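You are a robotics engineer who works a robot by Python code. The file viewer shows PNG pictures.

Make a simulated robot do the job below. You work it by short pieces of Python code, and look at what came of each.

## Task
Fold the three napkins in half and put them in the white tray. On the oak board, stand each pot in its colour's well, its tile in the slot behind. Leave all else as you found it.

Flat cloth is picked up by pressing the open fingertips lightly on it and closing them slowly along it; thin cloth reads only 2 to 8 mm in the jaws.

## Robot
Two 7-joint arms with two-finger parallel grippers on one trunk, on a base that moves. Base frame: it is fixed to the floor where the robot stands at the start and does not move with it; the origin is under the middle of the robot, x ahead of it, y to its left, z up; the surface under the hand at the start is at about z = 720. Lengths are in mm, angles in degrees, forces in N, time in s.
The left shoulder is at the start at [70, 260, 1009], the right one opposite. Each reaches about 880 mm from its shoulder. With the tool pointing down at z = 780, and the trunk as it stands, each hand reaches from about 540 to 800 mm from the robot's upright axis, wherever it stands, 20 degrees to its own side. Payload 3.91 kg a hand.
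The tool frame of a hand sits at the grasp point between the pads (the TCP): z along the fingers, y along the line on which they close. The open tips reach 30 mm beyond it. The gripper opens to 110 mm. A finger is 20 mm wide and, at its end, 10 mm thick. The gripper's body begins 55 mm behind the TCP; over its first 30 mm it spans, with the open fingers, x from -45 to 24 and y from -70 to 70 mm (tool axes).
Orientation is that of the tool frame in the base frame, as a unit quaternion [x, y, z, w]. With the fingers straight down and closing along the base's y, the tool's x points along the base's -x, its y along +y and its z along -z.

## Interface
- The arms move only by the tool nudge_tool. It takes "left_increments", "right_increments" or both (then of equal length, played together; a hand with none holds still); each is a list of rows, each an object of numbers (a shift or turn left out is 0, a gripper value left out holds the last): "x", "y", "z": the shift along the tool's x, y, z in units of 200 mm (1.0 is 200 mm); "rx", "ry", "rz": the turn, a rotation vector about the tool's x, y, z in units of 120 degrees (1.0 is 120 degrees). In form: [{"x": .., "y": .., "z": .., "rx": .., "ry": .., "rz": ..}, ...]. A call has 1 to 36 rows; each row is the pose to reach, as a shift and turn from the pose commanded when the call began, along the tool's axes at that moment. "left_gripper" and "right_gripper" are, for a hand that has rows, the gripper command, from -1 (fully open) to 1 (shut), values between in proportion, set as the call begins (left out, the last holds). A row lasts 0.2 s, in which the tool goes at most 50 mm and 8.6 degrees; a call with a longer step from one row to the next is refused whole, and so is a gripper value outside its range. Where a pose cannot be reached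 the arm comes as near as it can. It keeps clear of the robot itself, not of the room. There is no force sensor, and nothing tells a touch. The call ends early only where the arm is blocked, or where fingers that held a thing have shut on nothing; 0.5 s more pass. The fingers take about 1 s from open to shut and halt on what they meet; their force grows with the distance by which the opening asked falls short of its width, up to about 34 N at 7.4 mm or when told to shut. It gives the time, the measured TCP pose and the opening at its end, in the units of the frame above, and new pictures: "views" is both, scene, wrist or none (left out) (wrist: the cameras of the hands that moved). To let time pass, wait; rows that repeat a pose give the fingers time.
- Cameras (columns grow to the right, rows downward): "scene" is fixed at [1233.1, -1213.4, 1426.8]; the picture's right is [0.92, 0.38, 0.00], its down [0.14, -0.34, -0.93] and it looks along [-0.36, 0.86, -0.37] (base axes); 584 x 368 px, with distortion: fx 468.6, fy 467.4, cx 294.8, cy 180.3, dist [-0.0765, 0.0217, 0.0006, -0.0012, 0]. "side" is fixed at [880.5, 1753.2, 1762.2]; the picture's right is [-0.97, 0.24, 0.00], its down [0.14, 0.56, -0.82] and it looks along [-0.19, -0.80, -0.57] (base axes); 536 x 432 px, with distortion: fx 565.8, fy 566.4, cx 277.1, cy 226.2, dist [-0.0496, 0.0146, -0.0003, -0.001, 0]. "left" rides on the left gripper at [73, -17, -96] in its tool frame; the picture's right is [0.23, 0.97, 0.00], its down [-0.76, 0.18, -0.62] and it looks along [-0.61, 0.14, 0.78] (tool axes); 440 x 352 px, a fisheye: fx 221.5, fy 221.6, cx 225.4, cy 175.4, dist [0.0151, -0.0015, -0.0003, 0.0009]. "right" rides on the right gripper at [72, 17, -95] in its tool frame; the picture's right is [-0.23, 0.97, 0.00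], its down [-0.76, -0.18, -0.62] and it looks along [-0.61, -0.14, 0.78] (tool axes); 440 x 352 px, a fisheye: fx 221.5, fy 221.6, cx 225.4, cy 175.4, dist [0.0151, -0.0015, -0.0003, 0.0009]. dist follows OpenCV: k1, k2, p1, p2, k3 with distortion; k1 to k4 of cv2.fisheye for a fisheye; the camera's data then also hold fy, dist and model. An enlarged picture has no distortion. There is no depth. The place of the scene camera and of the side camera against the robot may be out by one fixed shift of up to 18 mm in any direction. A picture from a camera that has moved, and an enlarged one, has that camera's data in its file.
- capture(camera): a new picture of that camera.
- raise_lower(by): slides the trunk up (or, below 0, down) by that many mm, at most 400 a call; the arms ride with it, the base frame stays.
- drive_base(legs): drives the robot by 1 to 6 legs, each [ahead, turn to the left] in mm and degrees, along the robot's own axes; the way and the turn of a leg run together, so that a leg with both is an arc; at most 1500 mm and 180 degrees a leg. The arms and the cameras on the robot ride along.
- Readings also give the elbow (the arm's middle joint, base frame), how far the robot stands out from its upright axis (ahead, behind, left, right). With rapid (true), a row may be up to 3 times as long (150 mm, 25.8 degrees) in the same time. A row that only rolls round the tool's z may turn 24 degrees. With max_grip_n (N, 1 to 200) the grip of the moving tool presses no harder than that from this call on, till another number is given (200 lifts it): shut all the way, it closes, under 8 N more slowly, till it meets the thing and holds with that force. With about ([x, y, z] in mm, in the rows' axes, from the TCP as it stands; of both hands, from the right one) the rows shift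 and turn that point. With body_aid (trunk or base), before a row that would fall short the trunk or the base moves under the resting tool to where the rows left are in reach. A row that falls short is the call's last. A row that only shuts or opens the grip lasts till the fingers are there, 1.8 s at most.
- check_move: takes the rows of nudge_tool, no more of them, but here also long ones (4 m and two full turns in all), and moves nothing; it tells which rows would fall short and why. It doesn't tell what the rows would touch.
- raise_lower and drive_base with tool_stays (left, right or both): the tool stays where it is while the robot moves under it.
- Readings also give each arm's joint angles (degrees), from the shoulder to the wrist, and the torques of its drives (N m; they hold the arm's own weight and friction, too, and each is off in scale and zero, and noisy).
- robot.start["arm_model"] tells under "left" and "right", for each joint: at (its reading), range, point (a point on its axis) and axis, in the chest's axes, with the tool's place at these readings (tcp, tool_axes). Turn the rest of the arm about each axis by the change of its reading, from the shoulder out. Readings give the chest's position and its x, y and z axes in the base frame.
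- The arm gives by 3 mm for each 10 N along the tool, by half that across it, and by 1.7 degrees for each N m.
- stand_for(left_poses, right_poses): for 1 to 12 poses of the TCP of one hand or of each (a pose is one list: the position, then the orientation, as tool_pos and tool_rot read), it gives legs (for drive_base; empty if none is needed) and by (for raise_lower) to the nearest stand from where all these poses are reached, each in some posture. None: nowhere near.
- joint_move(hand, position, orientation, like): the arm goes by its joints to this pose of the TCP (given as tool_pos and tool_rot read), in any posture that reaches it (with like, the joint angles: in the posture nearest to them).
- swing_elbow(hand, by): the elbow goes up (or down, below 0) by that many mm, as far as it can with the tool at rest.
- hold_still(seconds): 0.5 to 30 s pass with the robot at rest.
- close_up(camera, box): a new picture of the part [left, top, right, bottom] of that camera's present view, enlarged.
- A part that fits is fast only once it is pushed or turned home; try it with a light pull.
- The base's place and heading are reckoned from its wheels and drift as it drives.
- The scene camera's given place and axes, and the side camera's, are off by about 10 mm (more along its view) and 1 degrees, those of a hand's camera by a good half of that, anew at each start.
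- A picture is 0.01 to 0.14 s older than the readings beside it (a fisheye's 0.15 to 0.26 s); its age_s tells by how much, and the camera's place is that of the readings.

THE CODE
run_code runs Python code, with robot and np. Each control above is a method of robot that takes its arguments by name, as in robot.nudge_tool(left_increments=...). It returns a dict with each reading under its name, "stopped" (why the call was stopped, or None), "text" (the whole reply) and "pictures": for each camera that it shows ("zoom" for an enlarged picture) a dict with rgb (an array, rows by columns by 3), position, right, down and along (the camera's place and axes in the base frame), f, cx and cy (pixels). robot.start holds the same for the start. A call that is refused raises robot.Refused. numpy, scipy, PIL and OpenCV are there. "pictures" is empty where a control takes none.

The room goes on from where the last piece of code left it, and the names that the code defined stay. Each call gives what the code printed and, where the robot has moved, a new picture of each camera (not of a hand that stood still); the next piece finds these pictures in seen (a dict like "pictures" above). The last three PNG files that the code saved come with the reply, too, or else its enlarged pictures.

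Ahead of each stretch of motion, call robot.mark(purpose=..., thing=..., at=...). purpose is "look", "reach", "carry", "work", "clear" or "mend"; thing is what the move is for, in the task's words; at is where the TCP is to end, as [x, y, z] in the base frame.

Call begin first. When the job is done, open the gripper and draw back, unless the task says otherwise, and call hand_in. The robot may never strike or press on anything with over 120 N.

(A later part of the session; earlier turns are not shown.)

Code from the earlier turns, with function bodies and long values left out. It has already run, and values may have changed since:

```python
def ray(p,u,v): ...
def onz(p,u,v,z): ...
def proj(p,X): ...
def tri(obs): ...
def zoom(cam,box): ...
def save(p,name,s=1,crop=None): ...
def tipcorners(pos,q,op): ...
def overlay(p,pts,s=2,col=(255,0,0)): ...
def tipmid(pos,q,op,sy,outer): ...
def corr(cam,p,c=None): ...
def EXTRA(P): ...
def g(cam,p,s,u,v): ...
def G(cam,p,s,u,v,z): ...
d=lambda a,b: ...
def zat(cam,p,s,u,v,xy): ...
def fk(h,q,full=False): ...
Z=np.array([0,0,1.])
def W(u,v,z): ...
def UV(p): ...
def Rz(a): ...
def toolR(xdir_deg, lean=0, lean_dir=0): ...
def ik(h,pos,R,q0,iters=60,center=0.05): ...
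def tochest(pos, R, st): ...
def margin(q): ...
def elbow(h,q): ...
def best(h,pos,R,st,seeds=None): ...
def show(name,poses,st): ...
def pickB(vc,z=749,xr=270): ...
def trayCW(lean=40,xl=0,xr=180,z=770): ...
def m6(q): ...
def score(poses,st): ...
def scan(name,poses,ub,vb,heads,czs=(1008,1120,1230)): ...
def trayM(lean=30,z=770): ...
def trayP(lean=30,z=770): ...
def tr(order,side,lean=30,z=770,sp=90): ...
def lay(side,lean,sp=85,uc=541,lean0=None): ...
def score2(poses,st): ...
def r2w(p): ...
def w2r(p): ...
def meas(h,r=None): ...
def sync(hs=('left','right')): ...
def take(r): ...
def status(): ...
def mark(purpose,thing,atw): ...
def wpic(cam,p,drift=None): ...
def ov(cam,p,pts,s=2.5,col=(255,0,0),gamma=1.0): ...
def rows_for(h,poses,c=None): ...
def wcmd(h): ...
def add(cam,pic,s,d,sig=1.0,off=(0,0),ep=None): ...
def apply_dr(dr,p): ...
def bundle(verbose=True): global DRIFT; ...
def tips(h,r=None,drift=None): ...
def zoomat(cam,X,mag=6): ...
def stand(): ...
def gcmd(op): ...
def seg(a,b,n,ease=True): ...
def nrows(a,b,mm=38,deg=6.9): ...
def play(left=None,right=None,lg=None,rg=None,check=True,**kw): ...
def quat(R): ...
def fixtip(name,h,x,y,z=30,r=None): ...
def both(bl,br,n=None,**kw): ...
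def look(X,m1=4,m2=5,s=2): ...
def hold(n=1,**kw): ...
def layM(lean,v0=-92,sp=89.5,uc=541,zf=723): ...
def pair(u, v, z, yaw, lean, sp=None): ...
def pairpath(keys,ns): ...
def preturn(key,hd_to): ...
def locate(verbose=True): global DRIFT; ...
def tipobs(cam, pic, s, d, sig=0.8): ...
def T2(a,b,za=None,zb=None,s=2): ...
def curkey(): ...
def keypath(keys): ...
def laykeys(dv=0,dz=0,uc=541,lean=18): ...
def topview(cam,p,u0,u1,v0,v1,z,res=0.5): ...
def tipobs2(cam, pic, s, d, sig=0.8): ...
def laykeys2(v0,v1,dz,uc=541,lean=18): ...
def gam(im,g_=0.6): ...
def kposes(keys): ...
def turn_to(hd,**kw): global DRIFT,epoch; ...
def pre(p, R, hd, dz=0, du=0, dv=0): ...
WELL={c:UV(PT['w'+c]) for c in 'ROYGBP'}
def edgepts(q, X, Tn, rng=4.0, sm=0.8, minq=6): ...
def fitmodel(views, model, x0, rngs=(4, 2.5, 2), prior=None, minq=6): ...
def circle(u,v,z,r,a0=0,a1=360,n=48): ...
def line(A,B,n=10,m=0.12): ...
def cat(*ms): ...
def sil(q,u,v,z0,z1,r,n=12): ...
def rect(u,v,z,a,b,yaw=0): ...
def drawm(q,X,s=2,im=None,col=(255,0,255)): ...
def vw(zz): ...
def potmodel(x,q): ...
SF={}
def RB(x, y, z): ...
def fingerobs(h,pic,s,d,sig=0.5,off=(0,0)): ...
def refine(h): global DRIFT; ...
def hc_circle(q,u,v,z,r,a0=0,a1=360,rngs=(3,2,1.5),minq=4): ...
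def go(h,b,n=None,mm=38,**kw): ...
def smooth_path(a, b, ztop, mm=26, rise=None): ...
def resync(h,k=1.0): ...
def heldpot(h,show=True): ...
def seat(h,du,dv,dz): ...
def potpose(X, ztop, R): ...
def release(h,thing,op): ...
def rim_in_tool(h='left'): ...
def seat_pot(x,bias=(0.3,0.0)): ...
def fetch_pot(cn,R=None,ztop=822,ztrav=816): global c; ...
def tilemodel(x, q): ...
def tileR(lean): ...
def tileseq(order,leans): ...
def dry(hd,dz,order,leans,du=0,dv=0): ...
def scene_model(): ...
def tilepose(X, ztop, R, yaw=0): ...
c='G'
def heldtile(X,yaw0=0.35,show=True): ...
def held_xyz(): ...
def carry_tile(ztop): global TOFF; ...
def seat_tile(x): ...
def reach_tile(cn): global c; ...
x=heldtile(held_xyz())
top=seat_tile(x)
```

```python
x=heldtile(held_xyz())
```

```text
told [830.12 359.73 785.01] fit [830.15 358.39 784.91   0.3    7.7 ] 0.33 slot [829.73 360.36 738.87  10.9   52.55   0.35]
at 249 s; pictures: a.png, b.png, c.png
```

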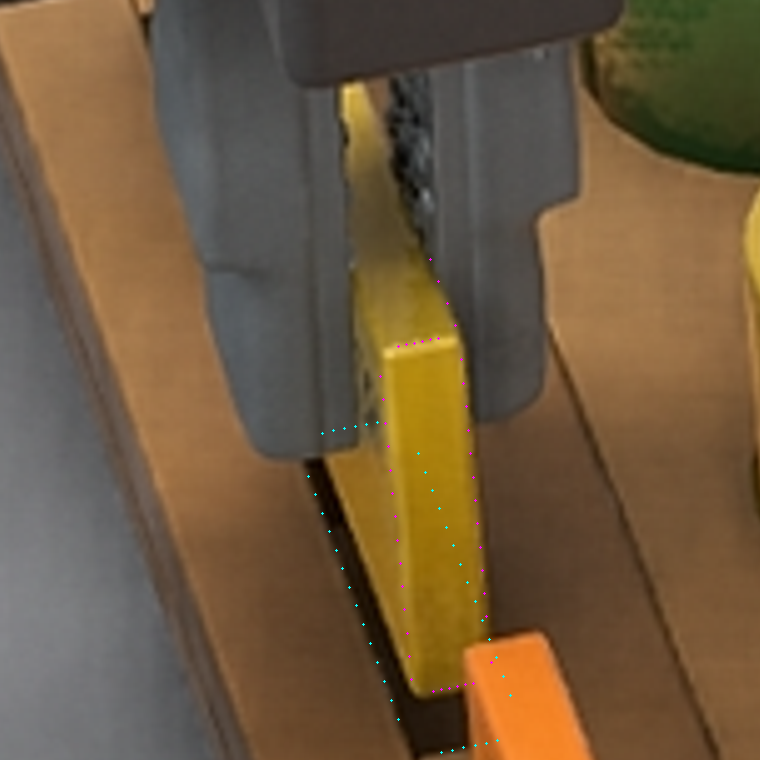

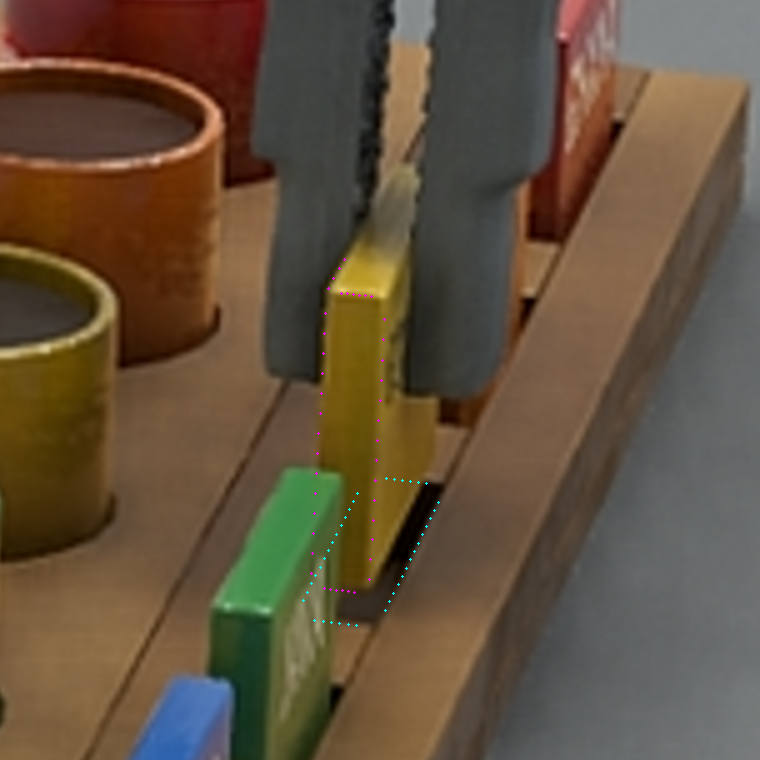

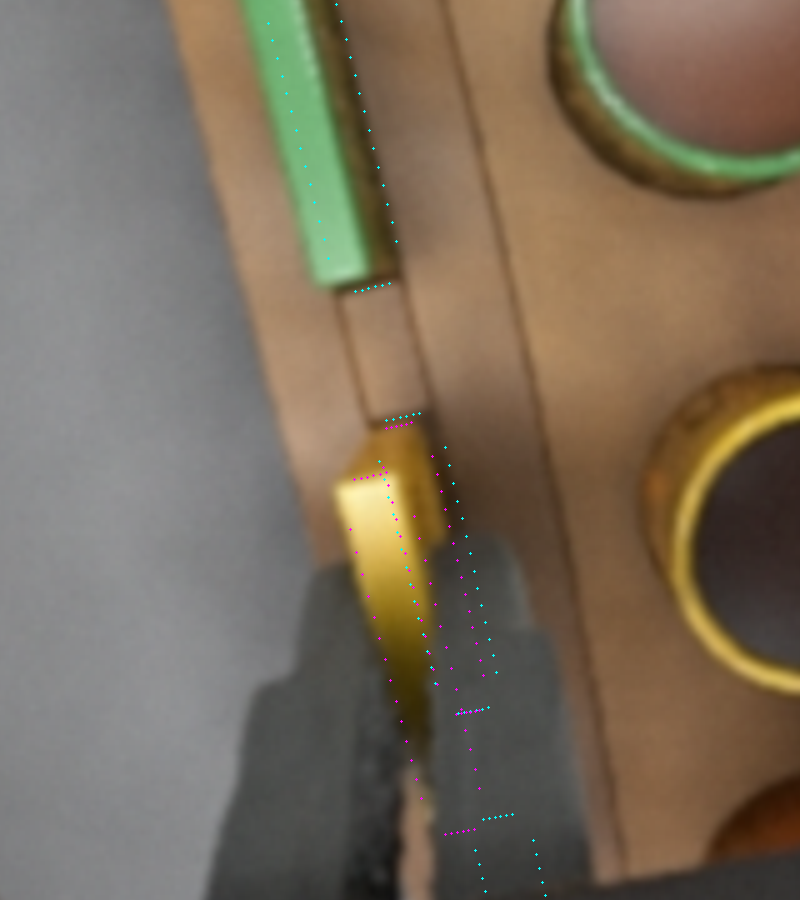

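```python
x[1]=359.05
top=seat_tile(x)
zg=(zoomat('side',W(*SF[c][:3])+Z*15,6),zoomat('scene',W(*SF[c][:3])+Z*15,6));save(zg[0],'a.png',2);save(zg[1],'b.png',2)
```

```text
corr -0.42 1.31 tile top now 768.9
t 249.7 stopped None base [44.8, 182.2, 59.5] chest [45.5, 183.6, 1128.7]
  left uv [-48.27 750.75 879.6 ] err [ 0.1 -0.1  0.2] 0.09 open 60.1 q [117.7, 69.2, -122.4, 126.3, -79.4, 4.2, 9.9]
  right uv [829.77 365.69 778.  ] err [ 0.5 -0.1  1.5] 0.23 open 6.8 q [88.0, 23.3, -134.6, 30.1, -74.2, 31.8, 61.9]
at 250 s; pictures: scene, right, side, a.png, b.png
```

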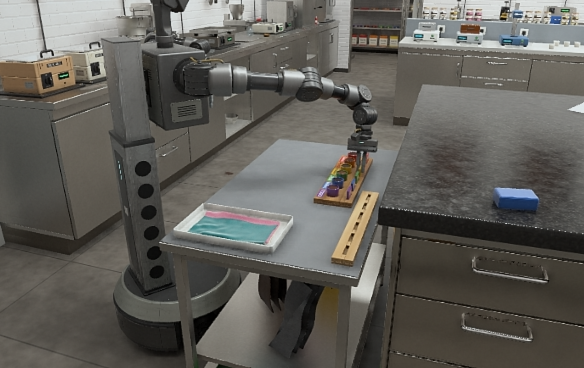

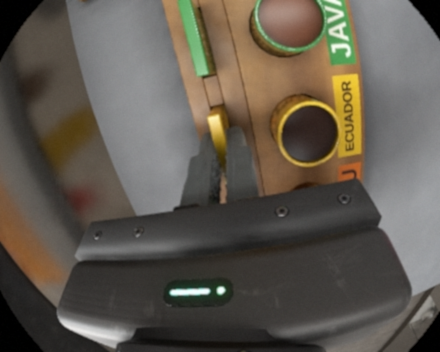

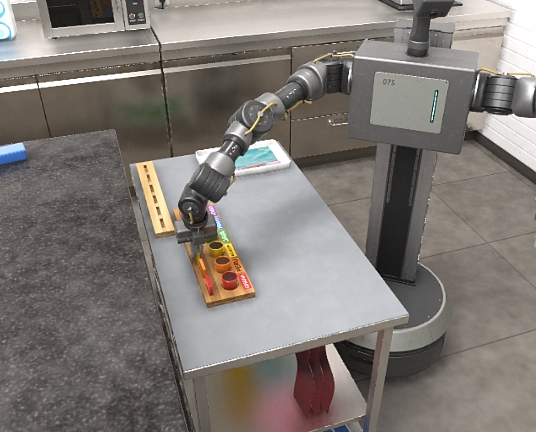

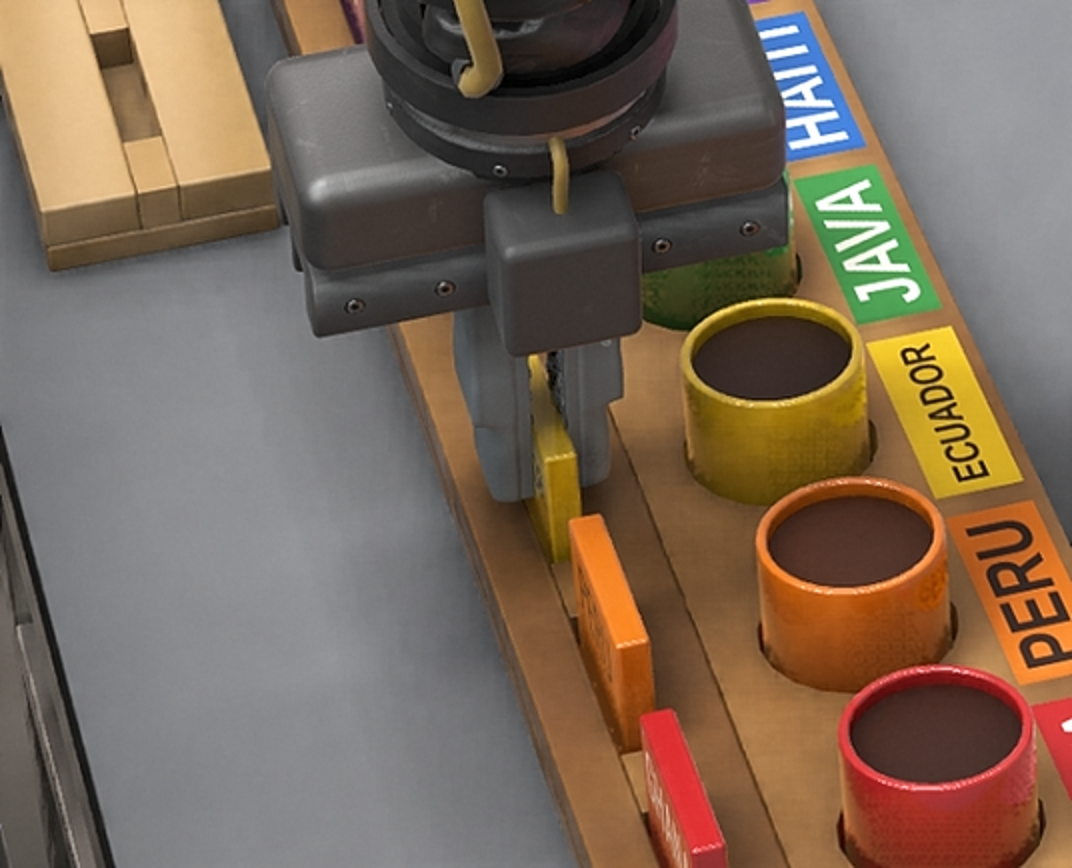

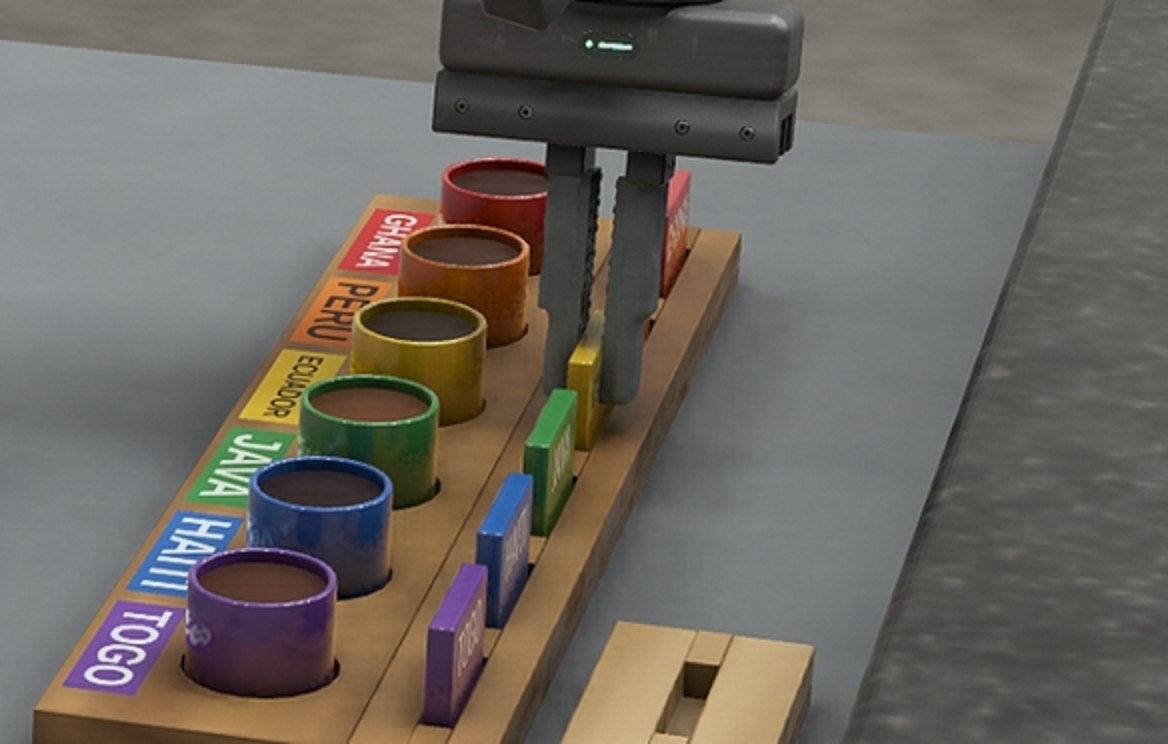

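```python
assert abs(top-768.7)<1.3
release('right','yellow tile',23)
a=wcmd('right');end=(W(590,280,920),toolR(270));mark('clear','yellow tile',end[0])
play(right=seg(a,(a[0]+Z*50,a[1]),3))
go('right',end,rg=110,max_grip_n=200);status()
for cc in 'PBGYOR':
    X=W(WELL[cc][0]+25,WELL[cc][1],750);vs=vw((zoomat('side',X,6),zoomat('scene',X,6)))
    xp,e,_=fitmodel(vs,lambda x,q:circle(*x),[WELL[cc][0],WELL[cc][1],768,21.6],rngs=(2,1.5),prior=[3,3,3,0.3])
    xt,e2,_=fitmodel(vs,lambda x,q:rect(x[0],x[1],x[2],7.7,50,0.35),[SF[cc][0],SF[cc][1],768.7],rngs=(2.5,1.5),prior=[3,3,3])
    print(cc,'pot',xp[:3]-[WELL[cc][0],WELL[cc][1],0],'tile',xt-[SF[cc][0],SF[cc][1],0])
save(zoom('side',[120,140,280,360]),'a.png',2)
save(zoom('scene',[295,135,390,215]),'b.png',2)
save(zoomat('side',W(541,-180,740),5),'c.png',2)
```

```text
t 253.7 stopped None base [44.8, 182.2, 59.5] chest [45.8, 184.1, 1128.6]
  left uv [-48.03 751.02 879.3 ] err [ 0.3  0.2 -0.1] 0.15 open 60.1 q [118.2, 69.0, -123.2, 126.3, -79.0, 4.2, 9.9]
  right uv [590.62 279.95 920.2 ] err [0.6 0.  0.2] 0.26 open 110.0 q [121.3, 54.3, -120.7, 132.0, -75.1, 10.0, 126.4]
P pot [  0.01  -0.24 767.52] tile [ -0.1    1.3  768.49]
B pot [  0.28  -0.19 767.76] tile [ -0.43   0.67 768.74]
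G pot [ -0.07  -0.42 767.66] tile [ -0.02  -0.04 768.59]
Y pot [  0.61   0.56 768.24] tile [  0.14   0.45 768.51]
O pot [  0.57   0.96 768.29] tile [ -0.48  -0.48 768.53]
R pot [ -0.16  -0.56 767.26] tile [ -0.04  -0.03 768.51]
at 254 s; pictures: scene, right, side, a.png, b.png, c.png
```

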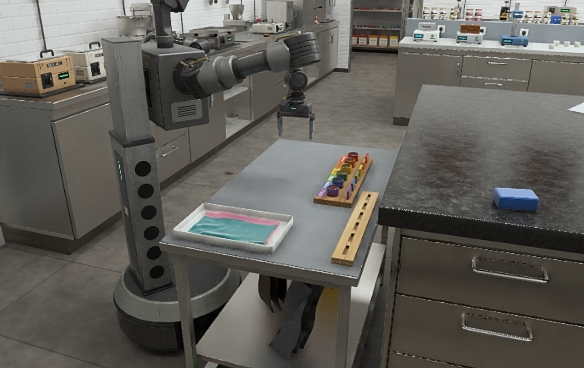

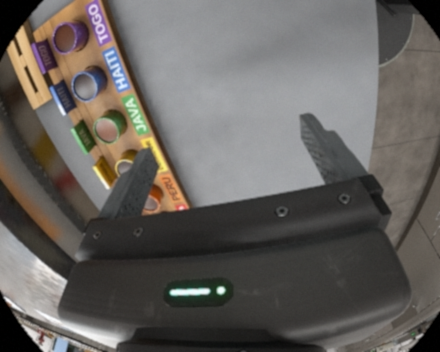

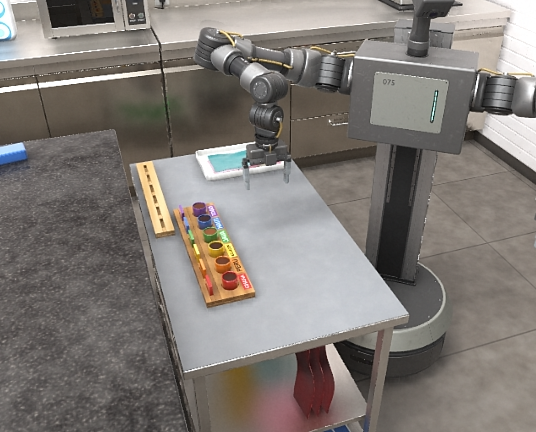

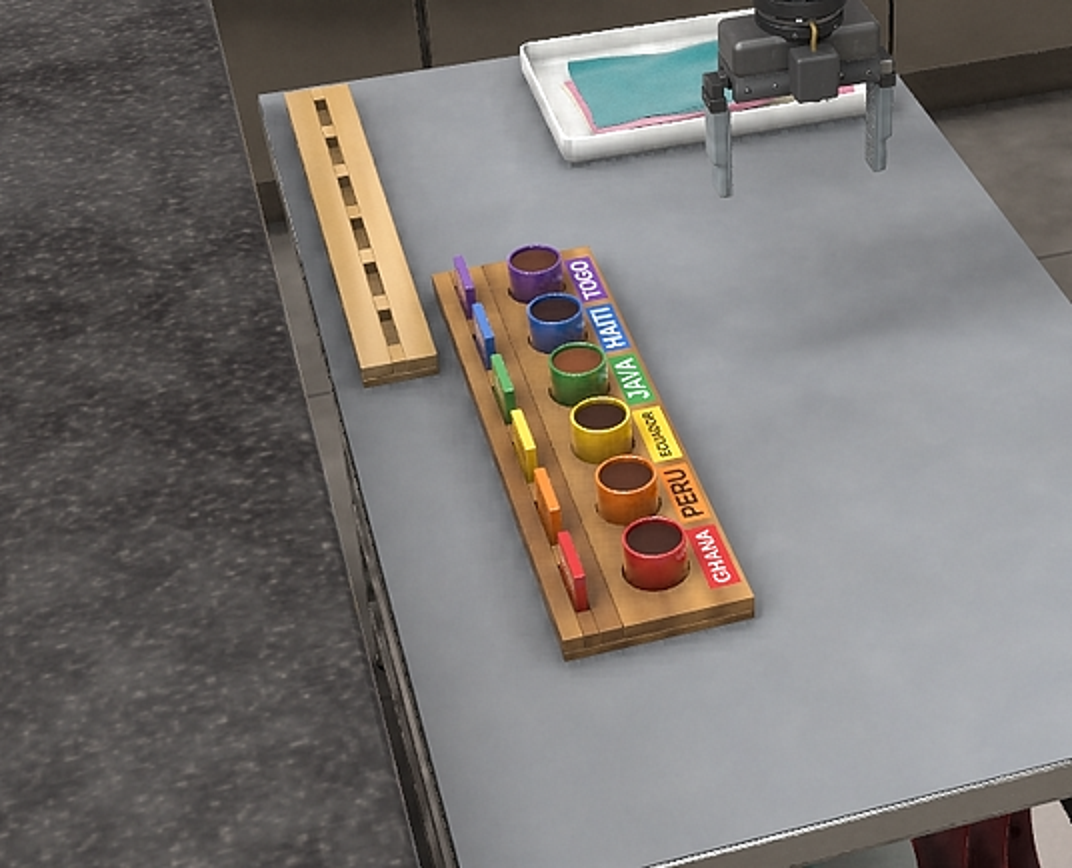

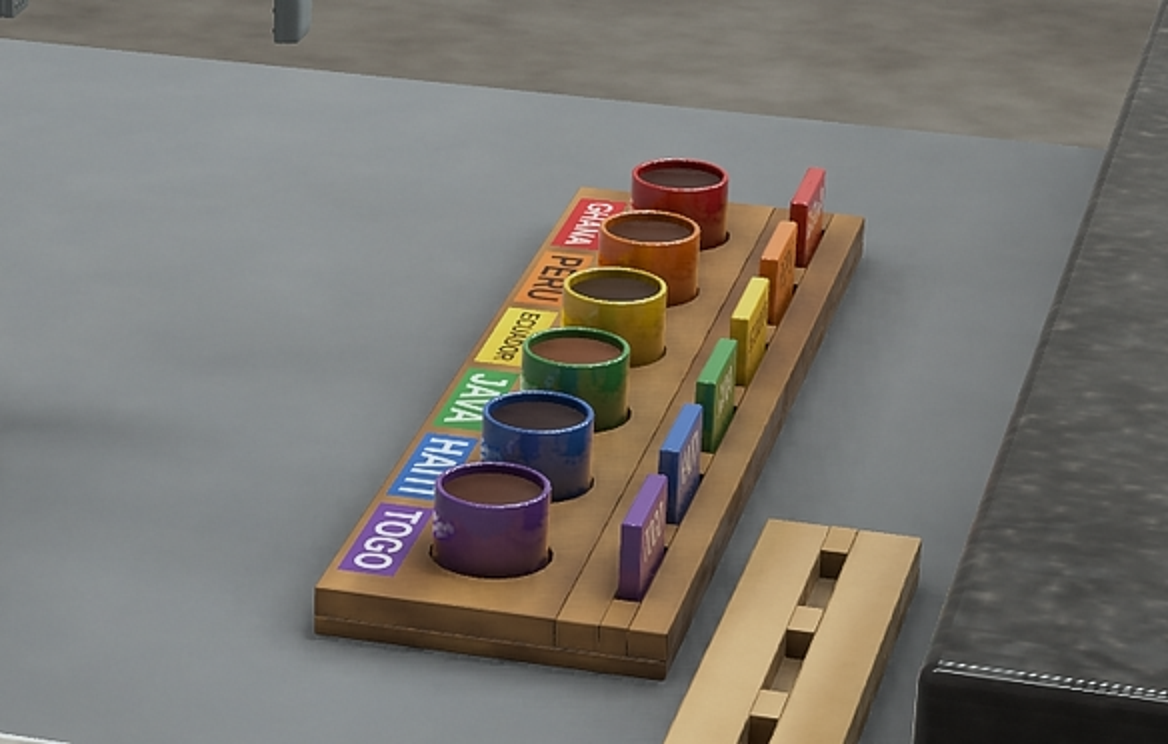

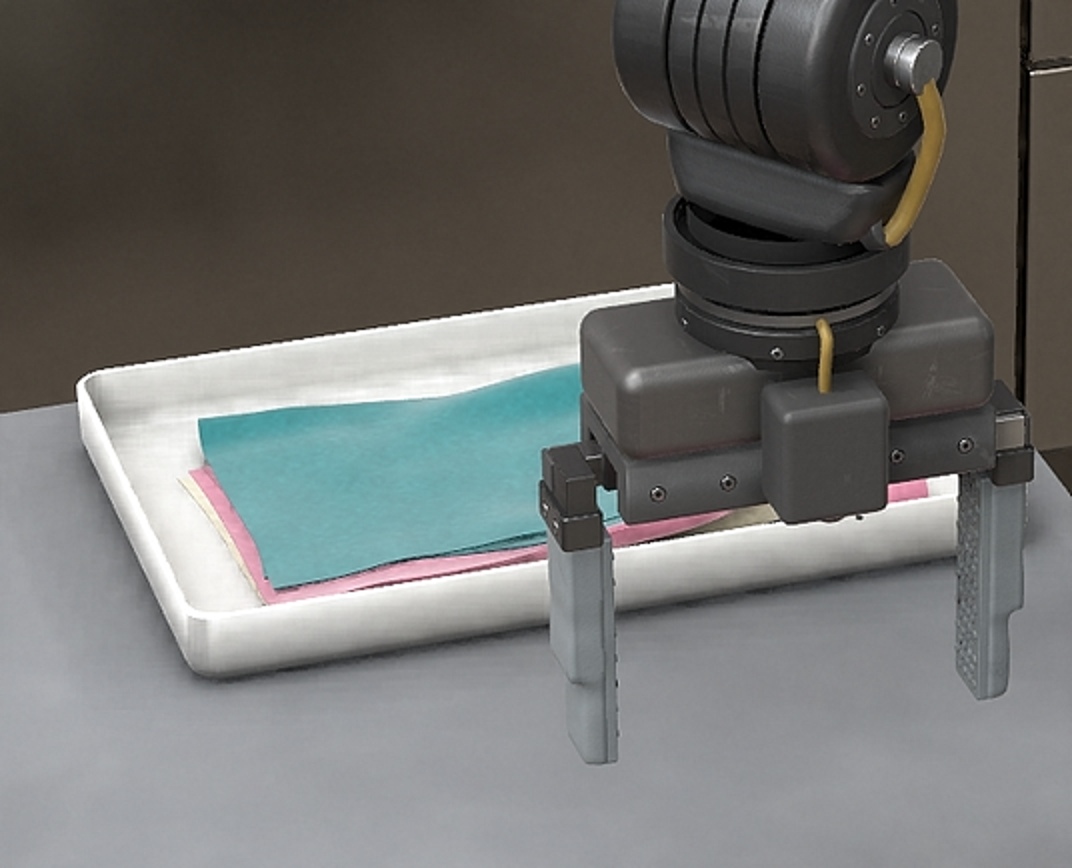

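Request:
hand_in()

```text
Handed in.
```

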